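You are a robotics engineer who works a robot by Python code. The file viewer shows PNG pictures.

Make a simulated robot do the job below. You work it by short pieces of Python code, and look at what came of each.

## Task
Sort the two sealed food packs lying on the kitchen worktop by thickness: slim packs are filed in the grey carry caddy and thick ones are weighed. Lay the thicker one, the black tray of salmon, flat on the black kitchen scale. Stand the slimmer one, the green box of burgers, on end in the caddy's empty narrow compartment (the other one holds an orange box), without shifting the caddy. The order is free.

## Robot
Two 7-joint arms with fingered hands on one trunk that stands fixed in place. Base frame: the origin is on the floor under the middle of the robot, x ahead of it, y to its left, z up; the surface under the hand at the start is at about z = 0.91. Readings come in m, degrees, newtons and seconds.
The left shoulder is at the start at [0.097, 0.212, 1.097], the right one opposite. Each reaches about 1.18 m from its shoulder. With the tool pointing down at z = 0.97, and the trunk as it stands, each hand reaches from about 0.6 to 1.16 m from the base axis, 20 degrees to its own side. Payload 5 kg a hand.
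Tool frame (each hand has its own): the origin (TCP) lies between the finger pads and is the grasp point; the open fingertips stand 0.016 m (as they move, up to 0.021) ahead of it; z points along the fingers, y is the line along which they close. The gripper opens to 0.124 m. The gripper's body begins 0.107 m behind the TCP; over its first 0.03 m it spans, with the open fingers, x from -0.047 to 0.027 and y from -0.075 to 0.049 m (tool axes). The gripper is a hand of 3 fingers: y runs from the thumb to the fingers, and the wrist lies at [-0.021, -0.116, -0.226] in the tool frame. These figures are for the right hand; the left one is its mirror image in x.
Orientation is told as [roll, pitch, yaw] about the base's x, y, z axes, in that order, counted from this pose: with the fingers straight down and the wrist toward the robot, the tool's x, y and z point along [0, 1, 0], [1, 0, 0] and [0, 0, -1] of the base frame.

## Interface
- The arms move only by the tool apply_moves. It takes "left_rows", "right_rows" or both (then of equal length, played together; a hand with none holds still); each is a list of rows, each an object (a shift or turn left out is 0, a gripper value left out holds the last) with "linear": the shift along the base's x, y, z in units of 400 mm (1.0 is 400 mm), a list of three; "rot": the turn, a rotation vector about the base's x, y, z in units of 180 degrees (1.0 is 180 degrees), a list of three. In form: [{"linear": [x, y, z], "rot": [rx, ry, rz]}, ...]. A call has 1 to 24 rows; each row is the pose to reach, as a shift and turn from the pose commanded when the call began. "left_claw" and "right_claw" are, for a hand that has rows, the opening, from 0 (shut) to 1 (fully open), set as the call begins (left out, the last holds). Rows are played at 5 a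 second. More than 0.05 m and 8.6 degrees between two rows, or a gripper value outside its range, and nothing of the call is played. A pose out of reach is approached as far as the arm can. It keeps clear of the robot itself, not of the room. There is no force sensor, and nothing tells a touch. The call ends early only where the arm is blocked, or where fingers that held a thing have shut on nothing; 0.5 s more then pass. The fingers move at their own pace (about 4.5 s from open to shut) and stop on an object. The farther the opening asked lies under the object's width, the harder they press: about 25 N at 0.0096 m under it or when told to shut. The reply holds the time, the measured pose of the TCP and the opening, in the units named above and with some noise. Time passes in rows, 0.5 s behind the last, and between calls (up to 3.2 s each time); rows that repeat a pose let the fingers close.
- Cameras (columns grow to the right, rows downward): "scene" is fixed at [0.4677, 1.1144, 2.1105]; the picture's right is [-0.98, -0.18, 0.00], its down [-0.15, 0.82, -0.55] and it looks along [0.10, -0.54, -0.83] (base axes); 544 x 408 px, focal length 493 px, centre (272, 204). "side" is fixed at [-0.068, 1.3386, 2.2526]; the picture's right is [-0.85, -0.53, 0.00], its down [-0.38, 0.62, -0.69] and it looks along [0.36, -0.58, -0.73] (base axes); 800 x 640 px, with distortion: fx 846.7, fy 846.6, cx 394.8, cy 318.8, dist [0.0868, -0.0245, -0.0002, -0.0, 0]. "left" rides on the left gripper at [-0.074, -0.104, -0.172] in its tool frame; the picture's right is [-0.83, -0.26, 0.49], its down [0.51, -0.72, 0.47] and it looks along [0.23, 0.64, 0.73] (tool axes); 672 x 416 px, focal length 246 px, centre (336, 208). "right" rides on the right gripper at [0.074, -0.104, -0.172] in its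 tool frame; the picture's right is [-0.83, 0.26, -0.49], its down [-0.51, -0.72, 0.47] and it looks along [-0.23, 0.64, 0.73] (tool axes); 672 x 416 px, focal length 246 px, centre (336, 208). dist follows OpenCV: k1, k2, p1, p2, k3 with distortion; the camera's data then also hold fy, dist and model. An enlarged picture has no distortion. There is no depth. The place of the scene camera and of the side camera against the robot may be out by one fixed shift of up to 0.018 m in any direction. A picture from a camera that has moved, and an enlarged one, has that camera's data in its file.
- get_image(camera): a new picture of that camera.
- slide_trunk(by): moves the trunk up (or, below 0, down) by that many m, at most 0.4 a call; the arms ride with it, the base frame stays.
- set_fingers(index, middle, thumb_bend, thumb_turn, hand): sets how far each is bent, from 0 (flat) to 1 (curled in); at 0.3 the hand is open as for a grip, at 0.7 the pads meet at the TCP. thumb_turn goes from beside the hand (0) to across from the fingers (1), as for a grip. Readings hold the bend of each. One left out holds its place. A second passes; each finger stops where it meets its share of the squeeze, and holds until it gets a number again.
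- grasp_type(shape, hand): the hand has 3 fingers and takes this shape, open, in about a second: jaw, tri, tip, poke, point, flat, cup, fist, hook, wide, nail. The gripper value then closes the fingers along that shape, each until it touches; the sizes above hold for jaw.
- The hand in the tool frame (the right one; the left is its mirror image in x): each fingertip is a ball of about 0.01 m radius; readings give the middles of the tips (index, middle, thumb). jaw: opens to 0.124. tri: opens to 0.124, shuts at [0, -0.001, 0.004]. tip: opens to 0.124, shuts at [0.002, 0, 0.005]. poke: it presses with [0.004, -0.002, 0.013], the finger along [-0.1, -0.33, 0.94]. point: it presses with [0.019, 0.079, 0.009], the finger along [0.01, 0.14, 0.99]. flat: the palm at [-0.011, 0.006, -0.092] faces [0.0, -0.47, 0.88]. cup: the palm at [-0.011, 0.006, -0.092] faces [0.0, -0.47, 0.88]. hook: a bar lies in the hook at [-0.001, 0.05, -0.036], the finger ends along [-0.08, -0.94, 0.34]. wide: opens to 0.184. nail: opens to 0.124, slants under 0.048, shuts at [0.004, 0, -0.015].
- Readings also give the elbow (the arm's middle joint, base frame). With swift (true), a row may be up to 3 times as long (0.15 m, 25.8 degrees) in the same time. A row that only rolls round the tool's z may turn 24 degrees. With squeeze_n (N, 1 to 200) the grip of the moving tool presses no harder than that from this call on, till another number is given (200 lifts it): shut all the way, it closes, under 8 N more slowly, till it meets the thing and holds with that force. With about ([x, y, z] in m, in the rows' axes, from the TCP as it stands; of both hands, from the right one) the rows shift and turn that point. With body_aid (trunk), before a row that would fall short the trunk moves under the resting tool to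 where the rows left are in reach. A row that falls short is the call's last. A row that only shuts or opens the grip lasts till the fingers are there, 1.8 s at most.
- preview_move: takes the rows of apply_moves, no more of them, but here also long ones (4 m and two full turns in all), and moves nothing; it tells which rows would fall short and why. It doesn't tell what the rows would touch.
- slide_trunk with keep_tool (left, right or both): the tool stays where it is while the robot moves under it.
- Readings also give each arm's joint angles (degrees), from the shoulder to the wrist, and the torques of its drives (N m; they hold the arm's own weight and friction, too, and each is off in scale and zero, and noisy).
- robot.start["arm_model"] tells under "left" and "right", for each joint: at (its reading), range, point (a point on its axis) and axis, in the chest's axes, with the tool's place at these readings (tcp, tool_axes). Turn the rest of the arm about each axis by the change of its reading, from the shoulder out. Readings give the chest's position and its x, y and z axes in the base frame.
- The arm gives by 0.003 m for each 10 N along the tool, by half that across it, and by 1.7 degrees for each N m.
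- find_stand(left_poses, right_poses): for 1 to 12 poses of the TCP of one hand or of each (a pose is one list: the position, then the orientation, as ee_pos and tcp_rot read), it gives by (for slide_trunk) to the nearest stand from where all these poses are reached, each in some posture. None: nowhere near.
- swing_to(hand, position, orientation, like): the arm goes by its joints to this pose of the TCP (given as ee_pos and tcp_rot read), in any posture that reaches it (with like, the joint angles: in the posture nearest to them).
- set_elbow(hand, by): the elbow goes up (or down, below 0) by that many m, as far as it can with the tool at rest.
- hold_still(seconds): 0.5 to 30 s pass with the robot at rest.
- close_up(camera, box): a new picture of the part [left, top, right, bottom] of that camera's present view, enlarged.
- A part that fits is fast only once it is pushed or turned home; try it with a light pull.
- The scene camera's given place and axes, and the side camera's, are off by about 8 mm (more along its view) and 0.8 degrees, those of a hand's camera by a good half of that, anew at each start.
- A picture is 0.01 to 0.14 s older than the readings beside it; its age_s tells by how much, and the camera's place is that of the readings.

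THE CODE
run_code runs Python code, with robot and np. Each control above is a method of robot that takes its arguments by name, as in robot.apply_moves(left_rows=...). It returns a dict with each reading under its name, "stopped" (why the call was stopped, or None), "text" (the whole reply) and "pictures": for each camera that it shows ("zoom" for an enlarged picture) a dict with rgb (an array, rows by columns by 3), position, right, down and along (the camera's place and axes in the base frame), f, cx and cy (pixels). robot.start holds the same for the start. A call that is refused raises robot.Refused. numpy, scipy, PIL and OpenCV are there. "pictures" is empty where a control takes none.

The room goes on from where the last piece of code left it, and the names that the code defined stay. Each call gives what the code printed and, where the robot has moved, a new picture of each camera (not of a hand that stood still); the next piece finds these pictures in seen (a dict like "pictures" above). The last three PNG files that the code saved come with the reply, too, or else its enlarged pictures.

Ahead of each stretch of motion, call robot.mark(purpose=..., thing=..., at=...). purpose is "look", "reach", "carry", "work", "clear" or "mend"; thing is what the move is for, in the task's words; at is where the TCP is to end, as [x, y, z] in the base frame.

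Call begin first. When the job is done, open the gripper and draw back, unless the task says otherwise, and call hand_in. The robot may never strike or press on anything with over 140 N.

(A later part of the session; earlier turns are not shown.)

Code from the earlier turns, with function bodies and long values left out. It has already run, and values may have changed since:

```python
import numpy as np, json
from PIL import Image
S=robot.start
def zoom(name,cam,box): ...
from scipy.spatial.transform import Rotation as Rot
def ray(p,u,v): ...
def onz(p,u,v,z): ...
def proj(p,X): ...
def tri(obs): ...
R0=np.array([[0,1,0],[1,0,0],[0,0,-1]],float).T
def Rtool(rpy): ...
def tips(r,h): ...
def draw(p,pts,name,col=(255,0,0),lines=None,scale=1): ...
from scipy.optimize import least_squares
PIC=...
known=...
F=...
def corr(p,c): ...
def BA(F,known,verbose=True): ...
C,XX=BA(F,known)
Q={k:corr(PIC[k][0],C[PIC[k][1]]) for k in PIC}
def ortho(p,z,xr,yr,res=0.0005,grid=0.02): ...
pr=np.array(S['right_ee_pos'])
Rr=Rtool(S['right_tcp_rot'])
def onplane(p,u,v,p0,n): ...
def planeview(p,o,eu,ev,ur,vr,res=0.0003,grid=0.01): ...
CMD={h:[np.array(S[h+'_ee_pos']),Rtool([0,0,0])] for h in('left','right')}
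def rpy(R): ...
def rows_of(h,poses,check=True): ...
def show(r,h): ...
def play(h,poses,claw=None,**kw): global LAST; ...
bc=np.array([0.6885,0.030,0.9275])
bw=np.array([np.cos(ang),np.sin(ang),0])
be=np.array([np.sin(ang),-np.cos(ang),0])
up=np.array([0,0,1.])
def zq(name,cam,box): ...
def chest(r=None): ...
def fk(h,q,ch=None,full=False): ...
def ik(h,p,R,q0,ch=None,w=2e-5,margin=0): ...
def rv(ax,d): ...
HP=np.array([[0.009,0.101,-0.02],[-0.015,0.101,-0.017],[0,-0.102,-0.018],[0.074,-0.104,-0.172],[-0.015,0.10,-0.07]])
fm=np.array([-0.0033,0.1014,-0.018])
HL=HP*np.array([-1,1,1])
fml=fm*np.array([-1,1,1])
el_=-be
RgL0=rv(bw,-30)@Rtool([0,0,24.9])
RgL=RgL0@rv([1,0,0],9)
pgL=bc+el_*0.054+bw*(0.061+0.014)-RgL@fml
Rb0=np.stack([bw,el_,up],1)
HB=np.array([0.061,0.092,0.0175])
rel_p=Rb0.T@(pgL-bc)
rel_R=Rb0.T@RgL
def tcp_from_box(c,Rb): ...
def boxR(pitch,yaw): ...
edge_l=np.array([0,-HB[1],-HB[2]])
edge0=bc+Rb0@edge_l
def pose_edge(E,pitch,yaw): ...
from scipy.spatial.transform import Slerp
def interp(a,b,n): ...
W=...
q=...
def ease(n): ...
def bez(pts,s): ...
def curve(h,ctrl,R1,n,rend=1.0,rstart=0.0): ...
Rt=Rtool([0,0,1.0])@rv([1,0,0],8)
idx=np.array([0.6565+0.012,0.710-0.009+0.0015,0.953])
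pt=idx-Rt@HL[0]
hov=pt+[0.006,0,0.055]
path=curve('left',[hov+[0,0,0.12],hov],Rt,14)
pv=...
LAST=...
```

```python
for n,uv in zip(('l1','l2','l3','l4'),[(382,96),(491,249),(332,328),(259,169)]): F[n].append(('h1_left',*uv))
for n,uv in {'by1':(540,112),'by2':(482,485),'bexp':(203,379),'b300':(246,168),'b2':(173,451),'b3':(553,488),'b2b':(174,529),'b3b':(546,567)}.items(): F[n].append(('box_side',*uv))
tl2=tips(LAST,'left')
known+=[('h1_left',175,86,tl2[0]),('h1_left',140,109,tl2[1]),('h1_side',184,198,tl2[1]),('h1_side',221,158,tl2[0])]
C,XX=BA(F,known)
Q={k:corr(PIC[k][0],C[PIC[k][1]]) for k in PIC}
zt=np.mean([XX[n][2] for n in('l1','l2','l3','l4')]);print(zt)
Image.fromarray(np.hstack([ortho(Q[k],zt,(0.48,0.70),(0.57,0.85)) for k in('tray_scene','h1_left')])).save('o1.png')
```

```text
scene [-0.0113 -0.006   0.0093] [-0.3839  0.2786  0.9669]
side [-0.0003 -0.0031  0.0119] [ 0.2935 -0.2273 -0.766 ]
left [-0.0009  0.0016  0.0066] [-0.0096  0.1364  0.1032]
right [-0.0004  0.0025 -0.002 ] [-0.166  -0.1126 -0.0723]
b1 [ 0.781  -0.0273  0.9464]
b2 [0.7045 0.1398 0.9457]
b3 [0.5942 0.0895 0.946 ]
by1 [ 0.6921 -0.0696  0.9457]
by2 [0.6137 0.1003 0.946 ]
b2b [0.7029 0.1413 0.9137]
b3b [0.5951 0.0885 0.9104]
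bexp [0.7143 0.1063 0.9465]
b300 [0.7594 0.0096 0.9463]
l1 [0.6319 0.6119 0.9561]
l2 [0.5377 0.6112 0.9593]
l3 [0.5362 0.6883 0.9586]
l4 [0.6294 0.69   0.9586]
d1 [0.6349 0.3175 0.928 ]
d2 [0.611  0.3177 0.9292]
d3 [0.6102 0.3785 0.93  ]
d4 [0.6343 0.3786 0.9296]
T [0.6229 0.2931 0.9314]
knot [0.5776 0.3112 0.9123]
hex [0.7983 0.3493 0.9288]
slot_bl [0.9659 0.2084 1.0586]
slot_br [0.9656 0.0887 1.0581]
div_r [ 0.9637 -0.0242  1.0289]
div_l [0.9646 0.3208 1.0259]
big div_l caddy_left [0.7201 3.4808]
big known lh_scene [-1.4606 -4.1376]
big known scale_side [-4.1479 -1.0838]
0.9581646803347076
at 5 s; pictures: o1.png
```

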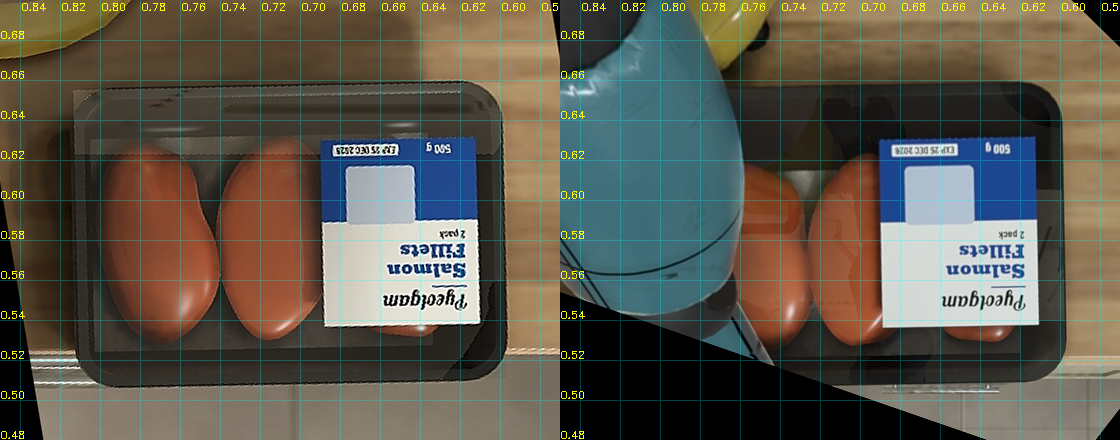

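```python
pt=np.array([0.5668,0.7065,0.9425])
robot.mark(purpose='reach',thing='black tray of salmon',at=pt.tolist())
play('left',curve('left',[pt+[0.005,0,0.01],pt],Rt,6))
LAST=robot.set_fingers(thumb_bend=0.6,hand='left'); show(LAST,'left'); print(LAST['text'])
zq('g1_left','left',[250,100,560,416]); zq('g1_side','side',[195,385,355,535]); zq('g1_scene','scene',[200,265,315,380])
```

```text
t 6.7 stopped None
  ee_pos [0.5655, 0.7061, 0.9428]
  tcp_rot [0.0, 7.9, 0.9]
  opening 0.1835
  bend [0.14, 0.16, 0.0, 1.0]
  fingertips [[-0.009, 0.101, -0.0191], [0.0155, 0.1012, -0.0181], [0.0002, -0.1032, -0.0204]]
  joint angles [28.8, 69.9, 38.9, 99.9, 73.8, -93.9, -2.1]
  joint torques [14.21, 43.1, 15.52, 6.35, 0.14, 0.89, -0.19]
  elbow [0.1082, 0.669, 0.9493]
  cmd [0.5668 0.7065 0.9425] [0. 8. 1.] chest [0.0807, -0.0, 1.1064]
t 7.9 stopped None
  ee_pos [0.5651, 0.7061, 0.9427]
  tcp_rot [0.1, 8.6, 1.0]
  opening 0.1573
  bend [0.11, 0.14, 0.13, 1.0]
  fingertips [[-0.0087, 0.1064, -0.0231], [0.0153, 0.1057, -0.02], [0.0204, -0.0626, 0.0013]]
  joint angles [28.8, 70.3, 38.6, 99.7, 74.0, -94.1, -1.9]
  joint torques [14.51, 42.06, 15.25, 7.27, 0.14, 1.47, -0.21]
  elbow [0.1042, 0.6725, 0.9522]
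  cmd [0.5668 0.7065 0.9425] [0. 8. 1.] chest [0.0807, -0.0, 1.1064]
time_s: 7.9
left_ee_pos: [0.5651, 0.7061, 0.9427]
left_tcp_rot: [0.1, 8.6, 1.0]
left_opening: 0.1573
left_shape: fingers
left_bend: [0.11, 0.14, 0.13, 1.0]
left_fingertips: [[-0.0087, 0.1064, -0.0231], [0.0153, 0.1057, -0.02], [0.0204, -0.0626, 0.0013]]
left_joint angles: [28.8, 70.3, 38.6, 99.7, 74.0, -94.1, -1.9]
left_joint torques: [14.51, 42.06, 15.25, 7.27, 0.14, 1.47, -0.21]
left_elbow: [0.1042, 0.6725, 0.9522]
right_ee_pos: [0.8308, -0.0486, 1.1435]
right_tcp_rot: [0.0, 0.0, 0.2]
right_opening: 0.1833
right_shape: wide
right_bend: [0.14, 0.16, 0.0, 1.0]
right_fingertips: [[0.0088, 0.1013, -0.0199], [-0.016, 0.1023, -0.0177], [0.0, -0.1035, -0.0197]]
right_joint angles: [134.7, 29.6, -68.7, 92.1, -114.0, 96.8, -123.6]
right_joint torques: [44.06, -1.08, 15.26, -1.15, -0.83, -0.79, 0.32]
right_elbow: [0.523, -0.4193, 1.1758]
trunk travel left (down, up): [-0.286, 0.278]
chest position: [0.0807, -0.0, 1.1064]
chest axes: [[0.8122, 0.0, -0.5834], [0.0, 1.0, 0.0], [0.5834, 0.0, 0.8122]]
at 8 s; pictures: scene, left, side, g1_left.png, g1_side.png, g1_scene.png
```

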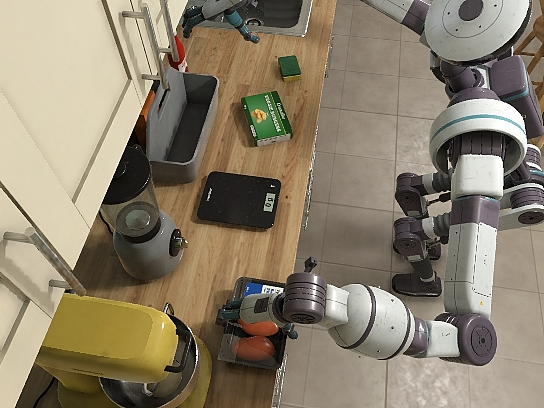

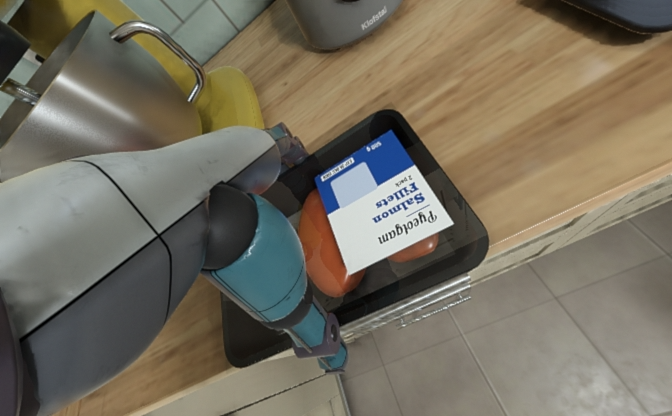

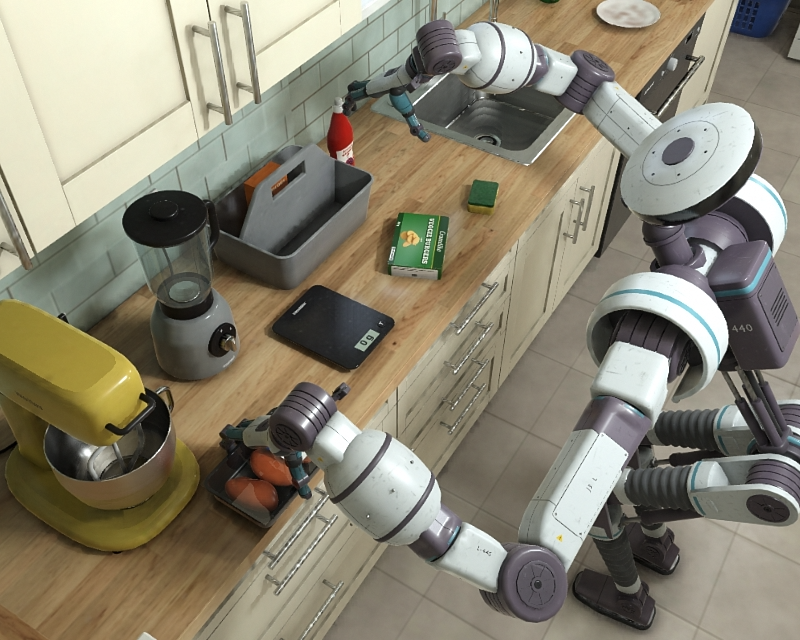

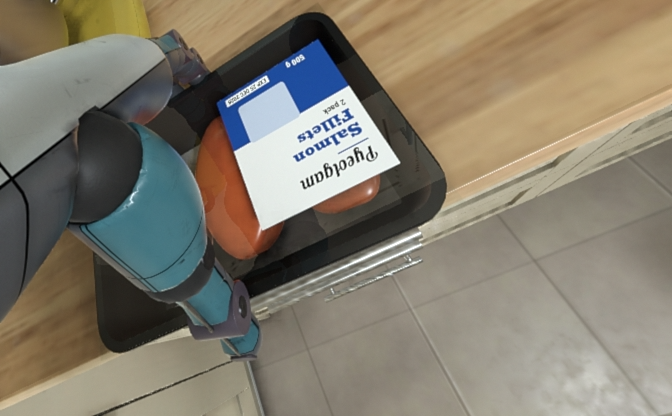

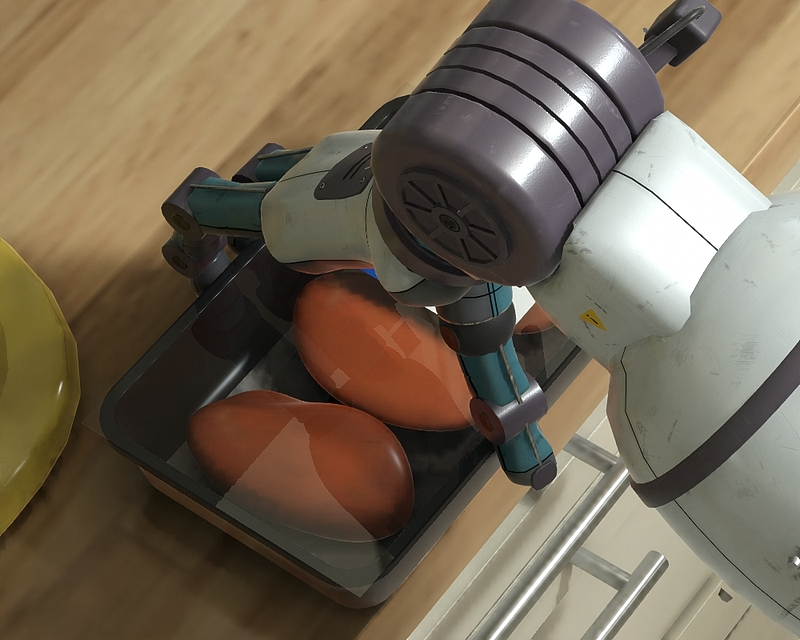

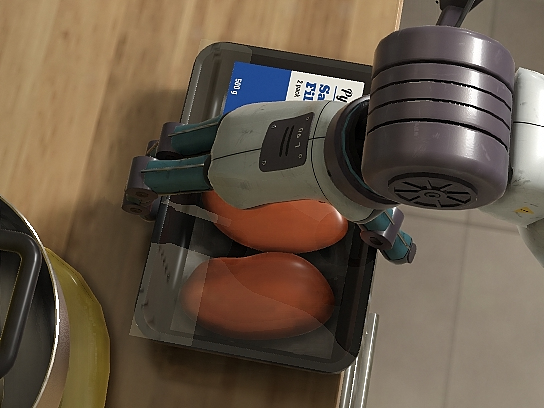

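```python
TC0=np.array([0.583,0.705,0.958]); TR0=rv(up,0.8)
LAB=np.array([onz(Q['h1_left'],*uv,0.958) for uv in [(382,96),(491,249),(332,328),(259,169)]]); LABl=(LAB-TC0)@TR0
def fitpose(obs,c0,R0_):
    def f(x):
        R=Rot.from_rotvec(x[3:]).as_matrix()@R0_
        return np.concatenate([proj(p,c0+x[:3]+R@np.array(l))-np.array(uv) for p,l,uv in obs])
    s=least_squares(f,np.zeros(6)); return c0+s.x[:3],Rot.from_rotvec(s.x[3:]).as_matrix()@R0_,np.abs(s.fun).max()
obs=[(Q['g1_left'],l,uv) for l,uv in zip(LABl,[(317,39),(400,162),(262,229),(217,101)])]+[(Q['g1_scene'],LABl[0],(233,61))]
c,R,e=fitpose(obs,TC0,TR0);print(c,Rot.from_matrix(R).as_euler('xyz',degrees=True),e)
print((tips(LAST,'left')-c)@R)
r=robot.get_image(camera='left'); print(r.keys()); print(r['text'])
```

```text
[0.5899 0.7072 0.9584] [ 0.5244 -0.0145 -0.8611] 0.894454094319542
[[ 0.0841 -0.0068 -0.0087]
 [ 0.0822  0.0171 -0.0118]
 [-0.0875  0.0168 -0.0077]]
dict_keys(['stopped', 'text', 'taken', 'pictures'])
taken
at 8 s; pictures: none, as the robot has not moved
```

```python
pm,Rm=np.array(LAST['left_ee_pos']),Rtool(LAST['left_tcp_rot'])
tray_in=(Rm.T@(c-pm),Rm.T@R)
pscale=pt+np.array([0.720,0.349,0])-np.array([c[0],c[1],0])+[0,0,0.018]
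robot.mark(purpose='carry',thing='black tray of salmon',at=pscale.tolist())
r=play('left',curve('left',[pt+[0,0,0.02],pt+[0.004,-0.008,0.035]],Rt,6))
zq('g2_left','left',[250,100,560,416]); zq('g2_side','side',[195,375,355,525]); zq('g2_scene','scene',[200,265,315,380])
```

```text
t 9.5 stopped None
  ee_pos [0.5699, 0.6967, 0.9773]
  tcp_rot [0.0, 8.0, 0.9]
  opening 0.1368
  bend [0.15, 0.16, 0.33, 1.0]
  fingertips [[-0.0087, 0.1013, -0.0196], [0.0151, 0.102, -0.0174], [0.024, -0.0453, 0.0026]]
  joint angles [30.7, 73.4, 37.7, 99.6, 76.4, -94.7, 0.1]
  joint torques [15.89, 43.93, 15.17, 6.54, 0.26, 1.07, -0.05]
  elbow [0.1165, 0.6772, 0.9761]
  cmd [0.5708 0.6985 0.9775] [-0.  8.  1.] chest [0.0806, -0.0, 1.1064]
at 10 s; pictures: scene, left, side, g2_left.png, g2_side.png, g2_scene.png
```

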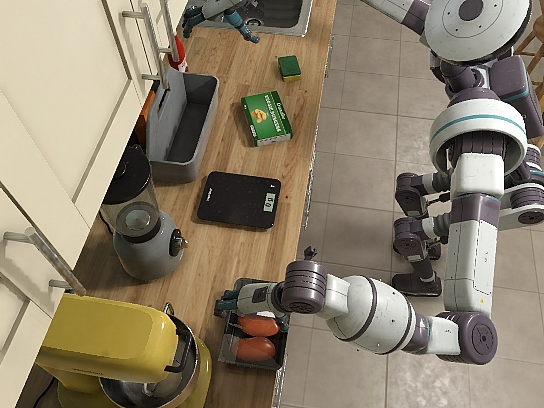

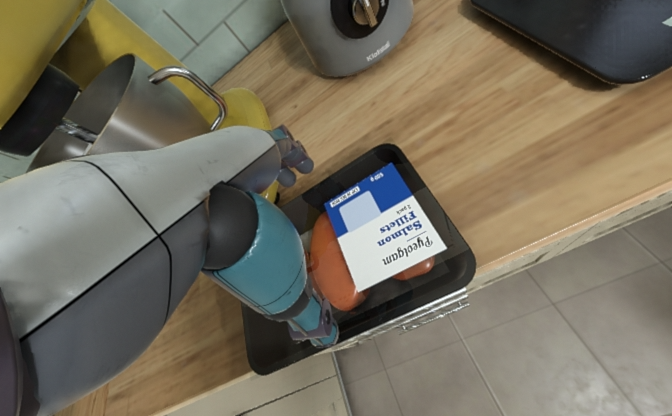

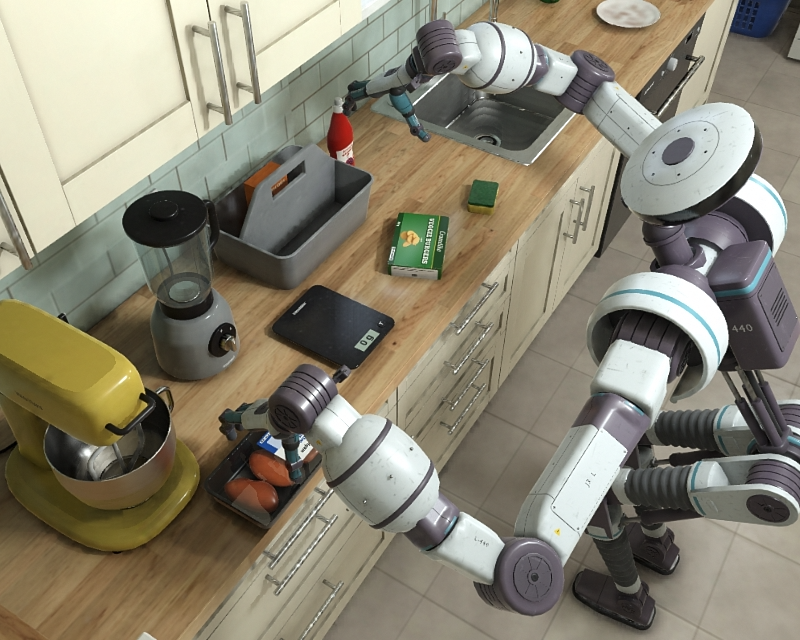

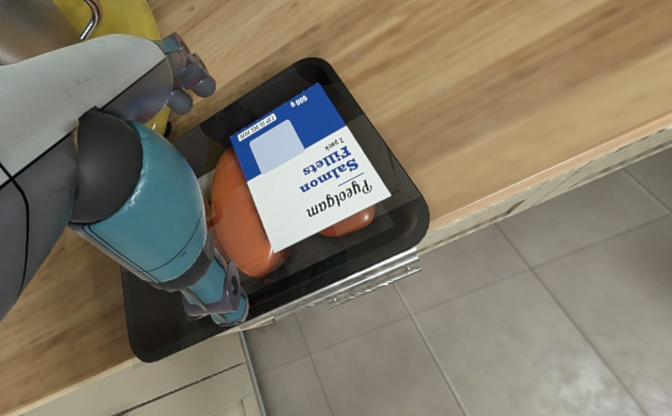

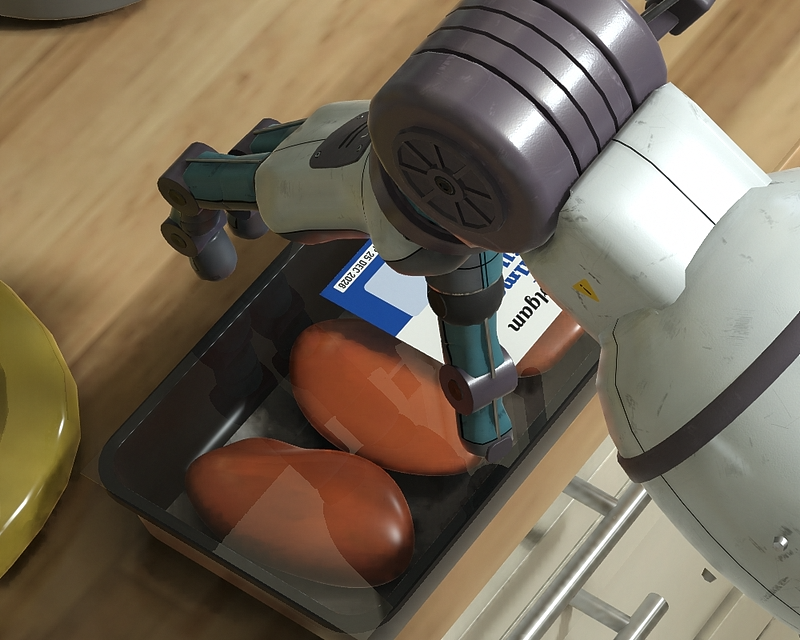

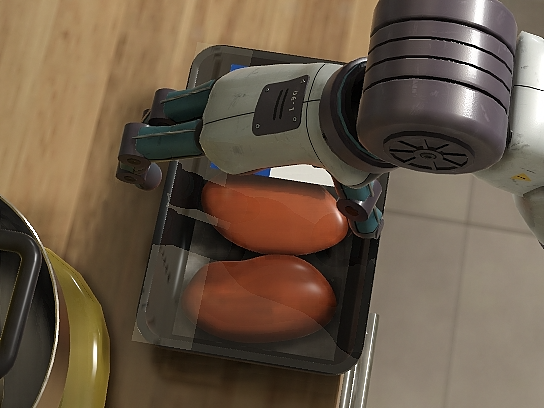

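```python
X,e=tri([(Q['g1_side'],510,412),(Q['g1_scene'],383,228),(Q['g1_left'],218,312)]); ip=Rm.T@(X-pm); d=np.array([0.0204,-0.0626,0.0013])-ip
print('IP g1',ip,e,'dir',d,np.degrees(np.arctan2(-d[1],d[2])))
X,e=tri([(Q['g1_side'],476,322),(Q['g1_left'],190,268)]); print('MCP',Rm.T@(X-pm),e)
pm2,Rm2=np.array(LAST['left_ee_pos']),Rtool(LAST['left_tcp_rot'])
X,e=tri([(Q['g2_side'],478,383),(Q['g2_scene'],360,198),(Q['g2_left'],212,292)]); ip=Rm2.T@(X-pm2); d=np.array([0.024,-0.0453,0.0026])-ip
print('IP g2',ip,e,'dir',d,np.degrees(np.arctan2(-d[1],d[2])))
X,e=tri([(Q['g2_side'],465,296),(Q['g2_left'],187,262)]); print('MCP',Rm2.T@(X-pm2),e)
pl0,Rl0=np.array(S['left_ee_pos']),Rtool(S['left_tcp_rot'])
X,e=tri([(Q['rh_side'],497,458),(Q['rh_scene'],378,230),(Q['s_right'],330,328)]); ip=Rr.T@(X-pr); d=np.array([0,-0.072,0.0015])-ip
print('IP jaw (right)',ip,e,d,np.degrees(np.arctan2(-d[1],d[2])))
X,e=tri([(Q['rh_side'],461,350),(Q['rh_scene'],344,165),(Q['s_right'],365,297)]); print('MCP',Rr.T@(X-pr),e)
def jac(h,q):
    P0,Ra=fk(h,q);J=np.zeros((6,7))
    for i in range(7):
        dq=np.array(q,float);dq[i]+=0.01;P1,Rb=fk(h,dq);J[:3,i]=(P1-P0)/np.radians(0.01);J[3:,i]=Rot.from_matrix(Rb@Ra.T).as_rotvec()/np.radians(0.01)
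    return J
J=jac('left',[28.8,70.3,38.6,99.7,74.0,-94.1,-1.9])
dt=np.array([14.51,42.06,15.25,7.27,0.14,1.47,-0.21])-np.array([14.21,43.1,15.52,6.35,0.14,0.89,-0.19])
print('external wrench',-np.linalg.lstsq(J.T,dt,rcond=None)[0])
obs=[(Q['g2_left'],l,uv) for l,uv in zip(LABl,[(319,83),(391,194),(273,253),(230,135)])]+[(Q['g2_side'],LABl[3],(319,294))]
c,R,e=fitpose(obs,TC0,TR0);print(c,Rot.from_matrix(R).as_euler('xyz',degrees=True),e)
# two-hand reach check
RR=rv([1,0,0],20)@R0
print(robot.preview_move(right_rows=rows_of('right',[(np.array([0.68,0.3,1.1]),R0),(np.array([0.59,0.585,0.94]),RR),(np.array([0.72,0.23,0.96]),RR)],False))['text'])
```

```text
IP g1 [ 0.016  -0.0573 -0.023 ] [0.0007, 0.0003, 0.0005] dir [ 0.0044 -0.0053  0.0243] 12.293135560372761
MCP [ 0.005  -0.0445 -0.0586] [0.0031, 0.0031]
IP g2 [ 0.0188 -0.0445 -0.0211] [0.0006, 0.0007, 0.0003] dir [ 0.0052 -0.0008  0.0237] 1.9264834517918457
MCP [ 0.0067 -0.0399 -0.0576] [0.0025, 0.0025]
IP jaw (right) [ 0.0039 -0.0642 -0.0251] [0.0007, 0.0005, 0.0006] [-0.0039 -0.0078  0.0266] 16.234513255520575
MCP [ 0.0071 -0.0517 -0.0639] [0.0009, 0.0012, 0.0016]
external wrench [ 1.1064  2.3722  2.1166 -0.436   1.1804 -0.1867]
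[0.589  0.7084 0.9597] [-0.2365  2.8502  0.3331] 1.7667562926114897
right hand would fall short: row 2 (row 2: joint 2 at its end (1 is at the shoulder); short by 0.053 m and 3.0 degrees; another posture of the arm reaches the last pose; with body_aid the robot looks for a place from which the rows are in reach)
right fingertips at the last pose, as now bent (base frame): [[0.821, 0.231, 0.982], [0.822, 0.208, 0.973], [0.617, 0.223, 0.98]]
at 10 s; pictures: scene, side
```

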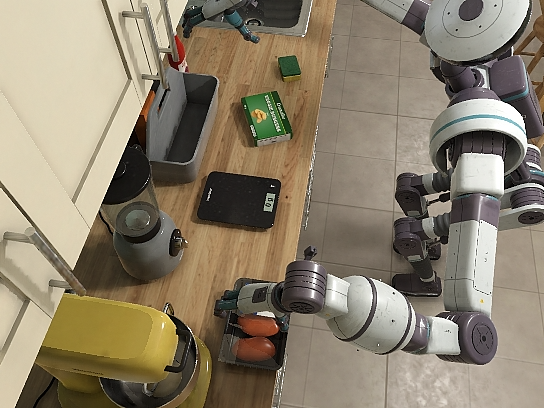

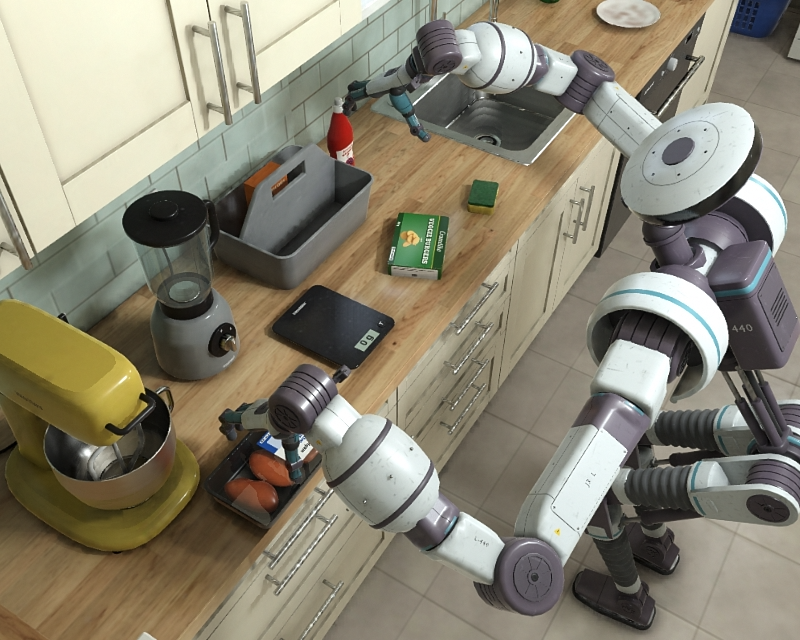

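```python
zq('g3_side','side',[195,375,355,535])
ims=[ortho(Q[k],0.958,(0.49,0.69),(0.70,0.84),res=0.0003,grid=0.01) for k in('h1_side','g1_side','g3_side')]
Image.fromarray(np.hstack(ims)).save('o1.png')
zq('g3_left','left',[250,100,560,416])
print([m for m in dir(robot) if not m.startswith('_')])
```

```text
['Refused', 'start']
at 10 s; pictures: g3_side.png, o1.png, g3_left.png
```

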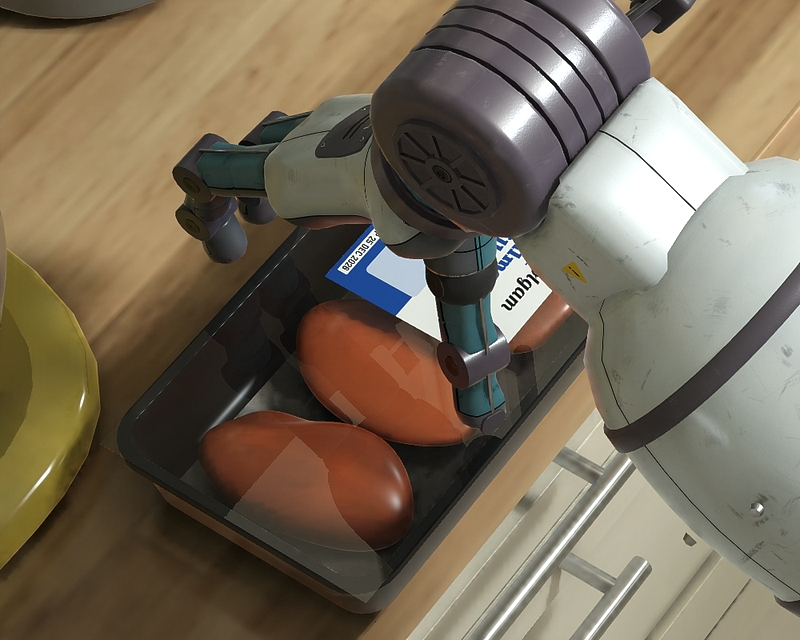

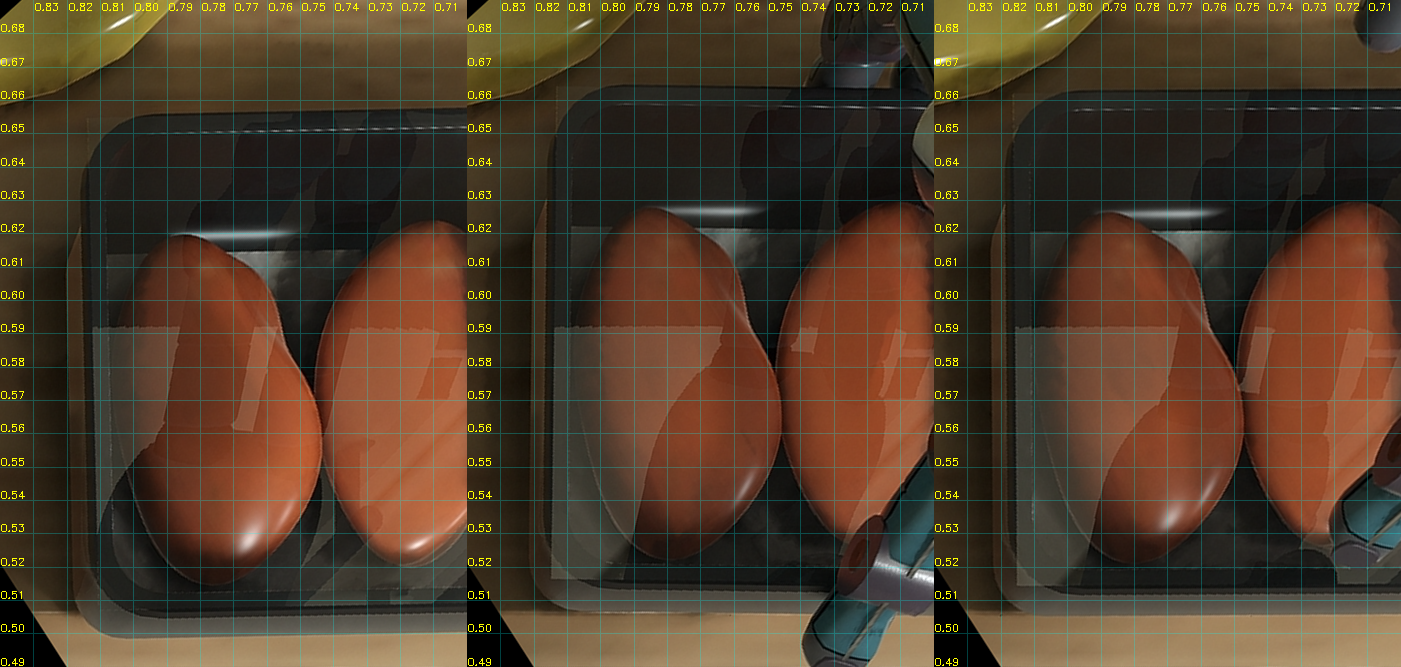

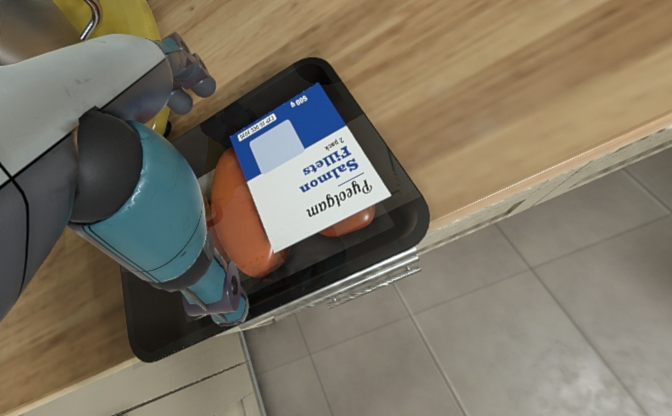

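```python
Rt=Rtool([0,0,0.0])@rv([1,0,0],8)
pt=np.array([0.5725,0.7055,0.937])
robot.mark(purpose='mend',thing='black tray of salmon',at=pt.tolist())
LAST=robot.set_fingers(thumb_bend=0.17,thumb_turn=0.97,hand='left'); show(LAST,'left')
th=np.array(LAST['left_fingertips'][2]); print('thumb would be at',pt+Rt@th)
if (pt+Rt@th)[0]<0.4955:
    play('left',curve('left',[pt+[0.001,0,0.02],pt],Rt,5))
    LAST=robot.set_fingers(thumb_bend=0.7,hand='left'); show(LAST,'left')
    LAST=robot.hold_still(seconds=1.0); show(LAST,'left')
zq('g4_left','left',[250,100,560,416]); zq('g4_side','side',[195,385,355,535]); zq('g4_scene','scene',[200,265,315,380])
```

```text
t 10.8 stopped None
  ee_pos [0.5699, 0.6968, 0.9773]
  tcp_rot [0.0, 8.0, 0.9]
  opening 0.1722
  bend [0.15, 0.16, 0.24, 0.98]
  fingertips [[-0.0087, 0.1013, -0.0196], [0.0151, 0.102, -0.0174], [-0.0035, -0.0858, -0.0035]]
  joint angles [30.7, 73.4, 37.7, 99.6, 76.4, -94.7, 0.1]
  joint torques [14.95, 43.22, 15.55, 5.96, 0.18, 1.01, -0.1]
  elbow [0.1165, 0.6772, 0.9761]
  cmd [0.5708 0.6985 0.9775] [-0.  8.  1.] chest [0.0806, -0.0, 1.1064]
thumb would be at [0.488  0.702  0.9524]
t 12.1 stopped None
  ee_pos [0.5716, 0.704, 0.9372]
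  tcp_rot [-0.2, 7.9, 0.0]
  opening 0.173
  bend [0.15, 0.16, 0.25, 0.96]
  fingertips [[-0.0096, 0.1004, -0.0203], [0.0149, 0.1013, -0.0178], [-0.0072, -0.0855, -0.0023]]
  joint angles [29.2, 70.1, 37.6, 99.4, 74.3, -92.7, -2.9]
  joint torques [14.12, 41.41, 15.49, 6.31, 0.26, 0.87, -0.22]
  elbow [0.1062, 0.6709, 0.9526]
  cmd [0.5725 0.7055 0.937 ] [-0.  8. -0.] chest [0.0806, -0.0, 1.1064]
t 13.2 stopped None
  ee_pos [0.5707, 0.7036, 0.9394]
  tcp_rot [-0.1, 8.8, -0.3]
  opening 0.1591
  bend [0.11, 0.15, 0.13, 0.98]
  fingertips [[-0.0082, 0.1061, -0.0228], [0.016, 0.104, -0.018], [-0.007, -0.0657, 0.0041]]
  joint angles [29.3, 70.9, 36.9, 98.9, 74.9, -93.2, -3.0]
  joint torques [13.52, 39.74, 14.03, 6.62, 0.52, 1.19, -0.13]
  elbow [0.1102, 0.6731, 0.9559]
  cmd [0.5725 0.7055 0.937 ] [-0.  8. -0.] chest [0.0804, -0.0003, 1.1064]
t 14.2 stopped None
  ee_pos [0.5706, 0.7036, 0.9393]
  tcp_rot [-0.1, 8.8, -0.3]
  opening 0.1588
  bend [0.11, 0.15, 0.13, 0.96]
  fingertips [[-0.0082, 0.1061, -0.0228], [0.0152, 0.1026, -0.0176], [-0.0088, -0.0646, 0.0043]]
  joint angles [29.4, 70.9, 36.9, 98.9, 75.0, -93.2, -3.1]
  joint torques [12.88, 39.85, 13.88, 6.93, 0.37, 1.27, -0.02]
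  elbow [0.1143, 0.6711, 0.9589]
  cmd [0.5725 0.7055 0.937 ] [-0.  8. -0.] chest [0.0804, -0.0002, 1.1064]
at 14 s; pictures: scene, left, side, g4_left.png, g4_side.png, g4_scene.png
```

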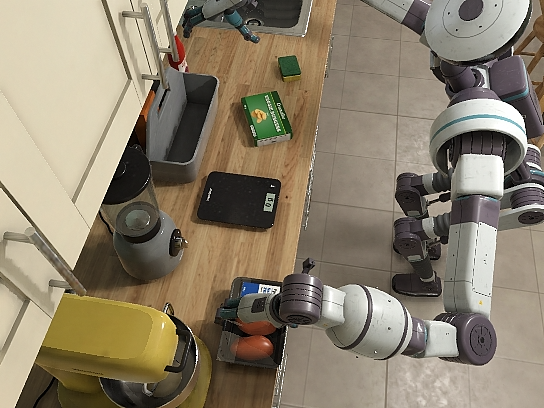

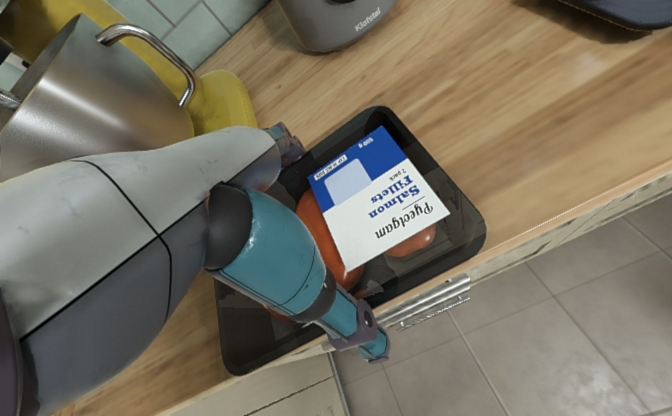

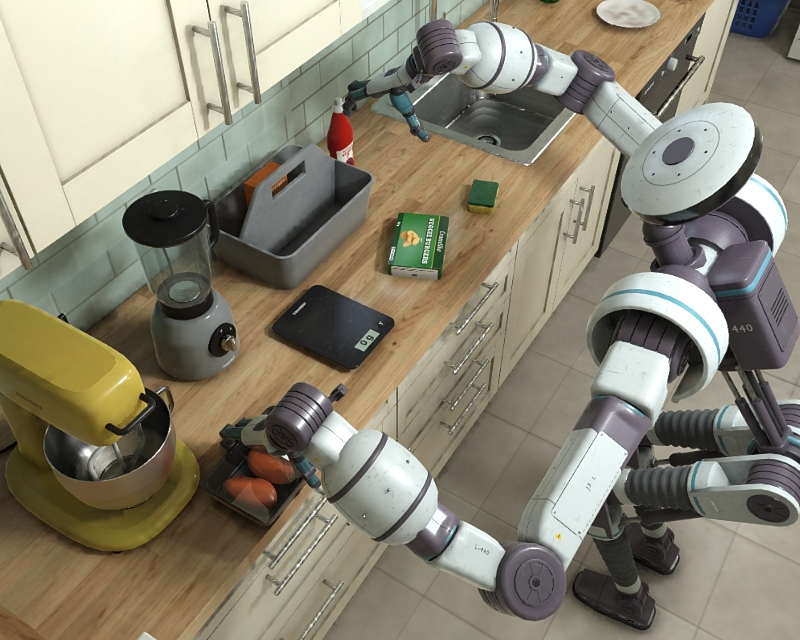

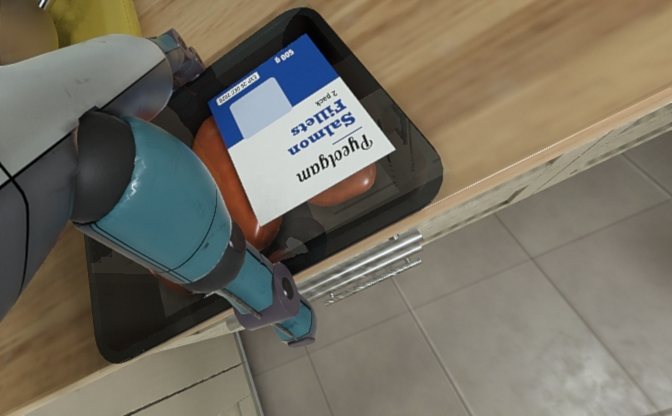

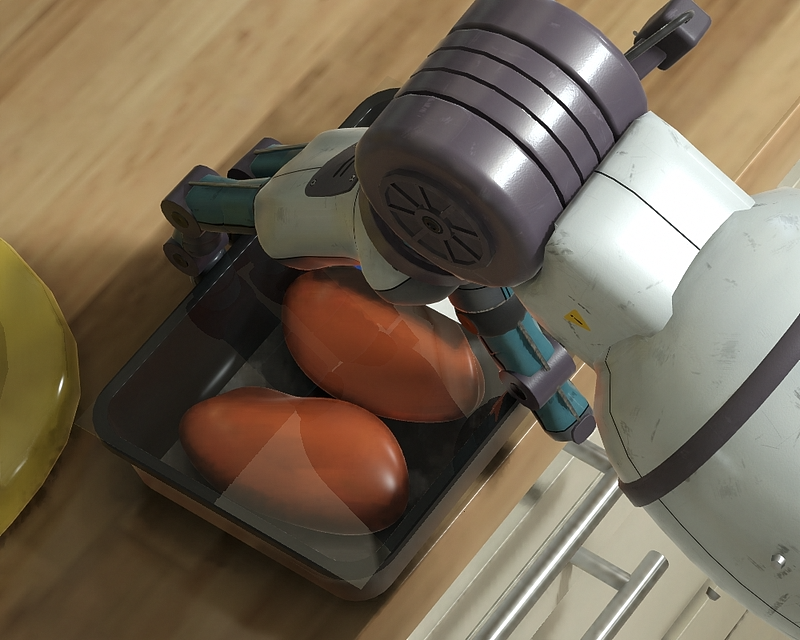

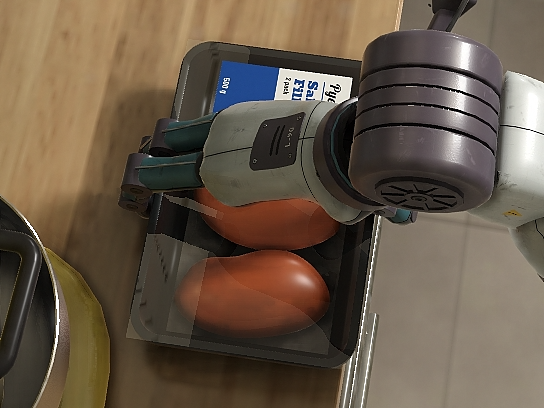

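```python
pm,Rm=np.array(LAST['left_ee_pos']),Rtool(LAST['left_tcp_rot'])
X,e=tri([(Q['g4_side'],541,378),(Q['g4_left'],266,298)]); ip=Rm.T@(X-pm); d=np.array(LAST['left_fingertips'][2])-ip
print('IP',ip,e,'dir',d,np.degrees(np.arctan2(-d[1],d[2])))
obs=[(Q['g4_left'],l,uv) for l,uv in zip(LABl,[(305,34),(396,149),(259,227),(208,102)])]+[(Q['g4_scene'],LABl[0],(221,61))]
c,R,e=fitpose(obs,TC0,TR0);print(c,Rot.from_matrix(R).as_euler('xyz',degrees=True),e)
print((tips(LAST,'left')-c)@R)
robot.mark(purpose='carry',thing='black tray of salmon',at=pscale.tolist())
r=play('left',curve('left',[pt+[0,0,0.018]],Rt,6))
zq('g5_left','left',[250,100,560,416]); zq('g5_side','side',[195,385,355,535]); zq('g5_scene','scene',[200,265,315,380])
```

```text
IP [-0.006  -0.0599 -0.0189] [0.0012, 0.0012] dir [-0.0028 -0.0047  0.0232] 11.443143904836319
[0.5946 0.7081 0.9594] [-0.3227  1.1773  1.1456] 1.1189390106963515
[[ 0.0843 -0.0148 -0.0122]
 [ 0.0807  0.0087 -0.0167]
 [-0.0885 -0.0111 -0.0164]]
t 15.9 stopped None
  ee_pos [0.5708, 0.7058, 0.9542]
  tcp_rot [-0.1, 8.2, -0.2]
  opening 0.1508
  bend [0.13, 0.16, 0.13, 1.0]
  fingertips [[-0.0082, 0.1034, -0.021], [0.0152, 0.1026, -0.0176], [-0.0003, -0.0596, 0.0056]]
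  joint angles [30.1, 72.0, 37.2, 98.6, 75.6, -93.6, -2.5]
  joint torques [16.51, 44.26, 17.57, 7.61, 0.47, 1.4, -0.21]
  elbow [0.1121, 0.6707, 0.9635]
  cmd [0.5725 0.7055 0.955 ] [-0.  8. -0.] chest [0.0808, 0.0003, 1.1064]
at 16 s; pictures: scene, left, side, g5_left.png, g5_side.png, g5_scene.png
```

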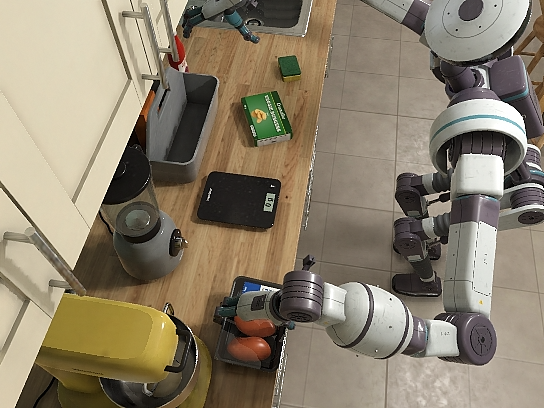

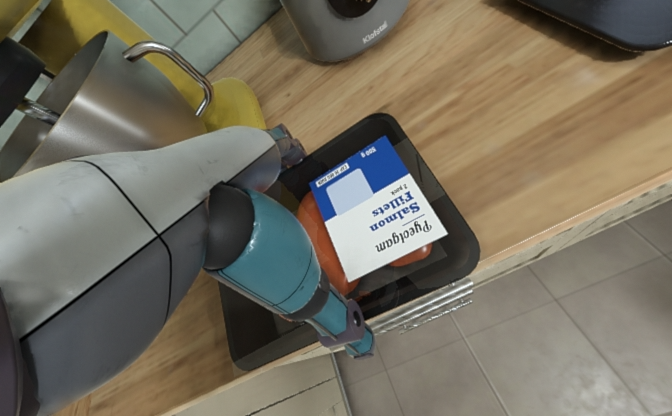

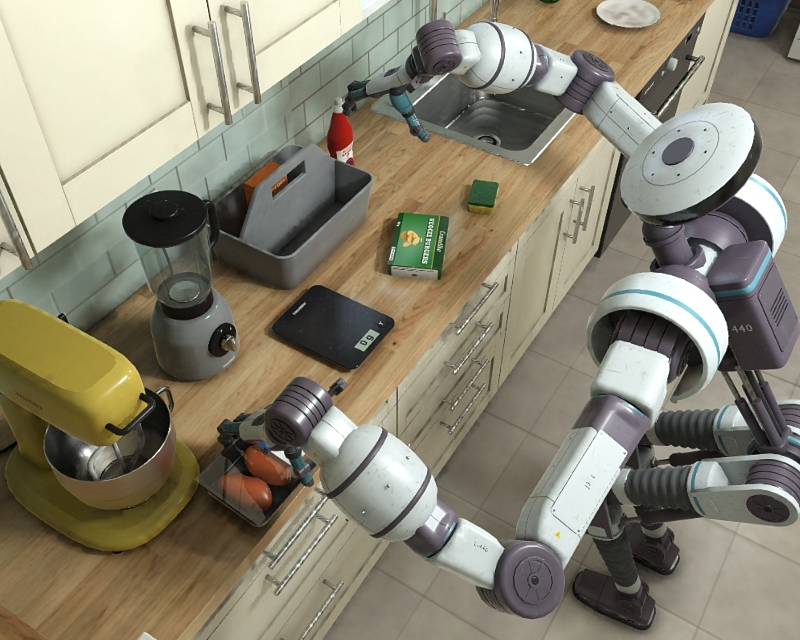

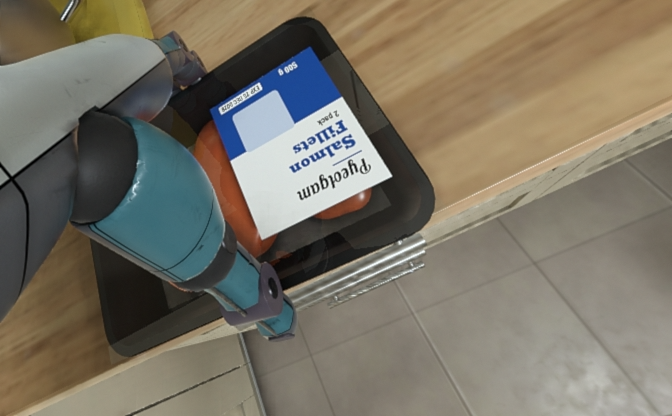

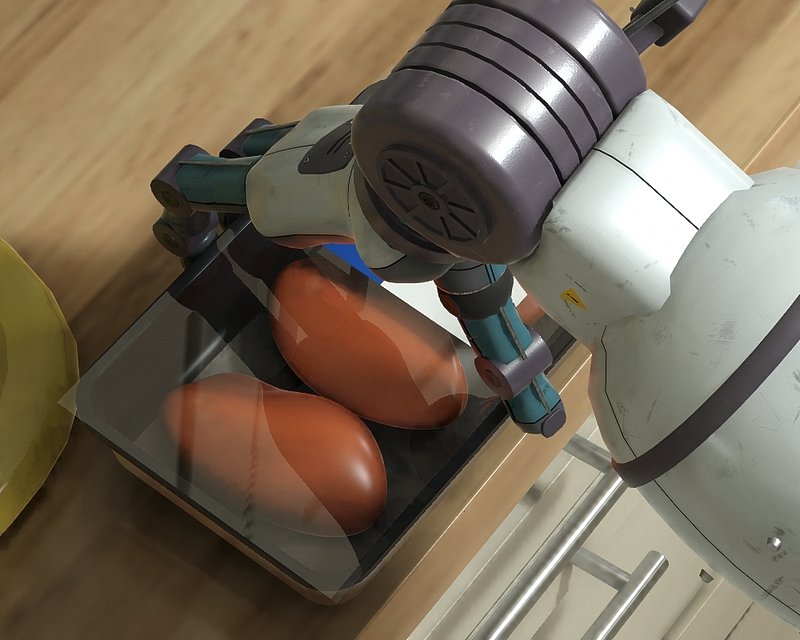

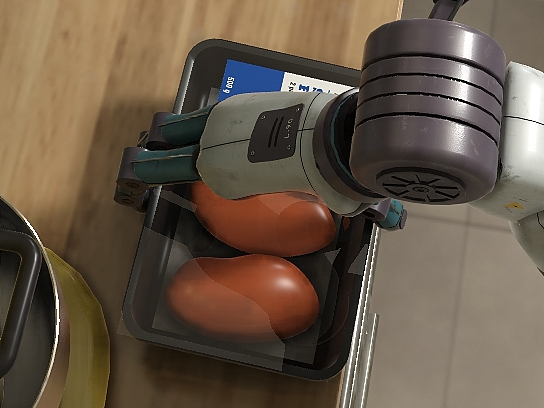

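```python
obs=[(Q['g5_left'],l,uv) for l,uv in zip(LABl,[(309,46),(392,176),(262,239),(211,108)])]+[(Q['g5_scene'],LABl[0],(226,59))]
# film corner seen in scene and side
X0,e0=tri([(Q['g4_side'],76,426),(Q['g4_scene'],126,337)]); X1,e1=tri([(Q['g5_side'],57,404),(Q['g5_scene'],116,333)]); print(X0,e0,X1,e1)
fc=R.T@(X0-c); fc[2]=0
obs+=[(Q['g5_side'],fc,(57,404)),(Q['g5_scene'],fc,(116,333))]
c5,R5,e=fitpose(obs,TC0,TR0);print(c5,Rot.from_matrix(R5).as_euler('xyz',degrees=True),e)
print((tips(LAST,'left')-c5)@R5)
for sx in(-1,1):
    for sy in(-1,1): print(sx,sy,c5+R5@[sx*0.065,sy*0.098,-0.047])
```

```text
[0.6669 0.8139 0.9537] [0.0002, 0.0002] [0.6711 0.8167 0.9703] [0.0002, 0.0002]
[0.5946 0.7134 0.9614] [-1.6171 -7.2495 -1.7518] 2.148501122020491
[[ 0.0811 -0.0133 -0.0119]
 [ 0.0788  0.0101 -0.0142]
 [-0.0832 -0.0105  0.006 ]]
-1 -1 [0.5327 0.616  0.9093]
-1 1 [0.5394 0.8118 0.9039]
1 -1 [0.6616 0.6121 0.9258]
1 1 [0.6683 0.8079 0.9203]
at 16 s; pictures: none, as the robot has not moved
```

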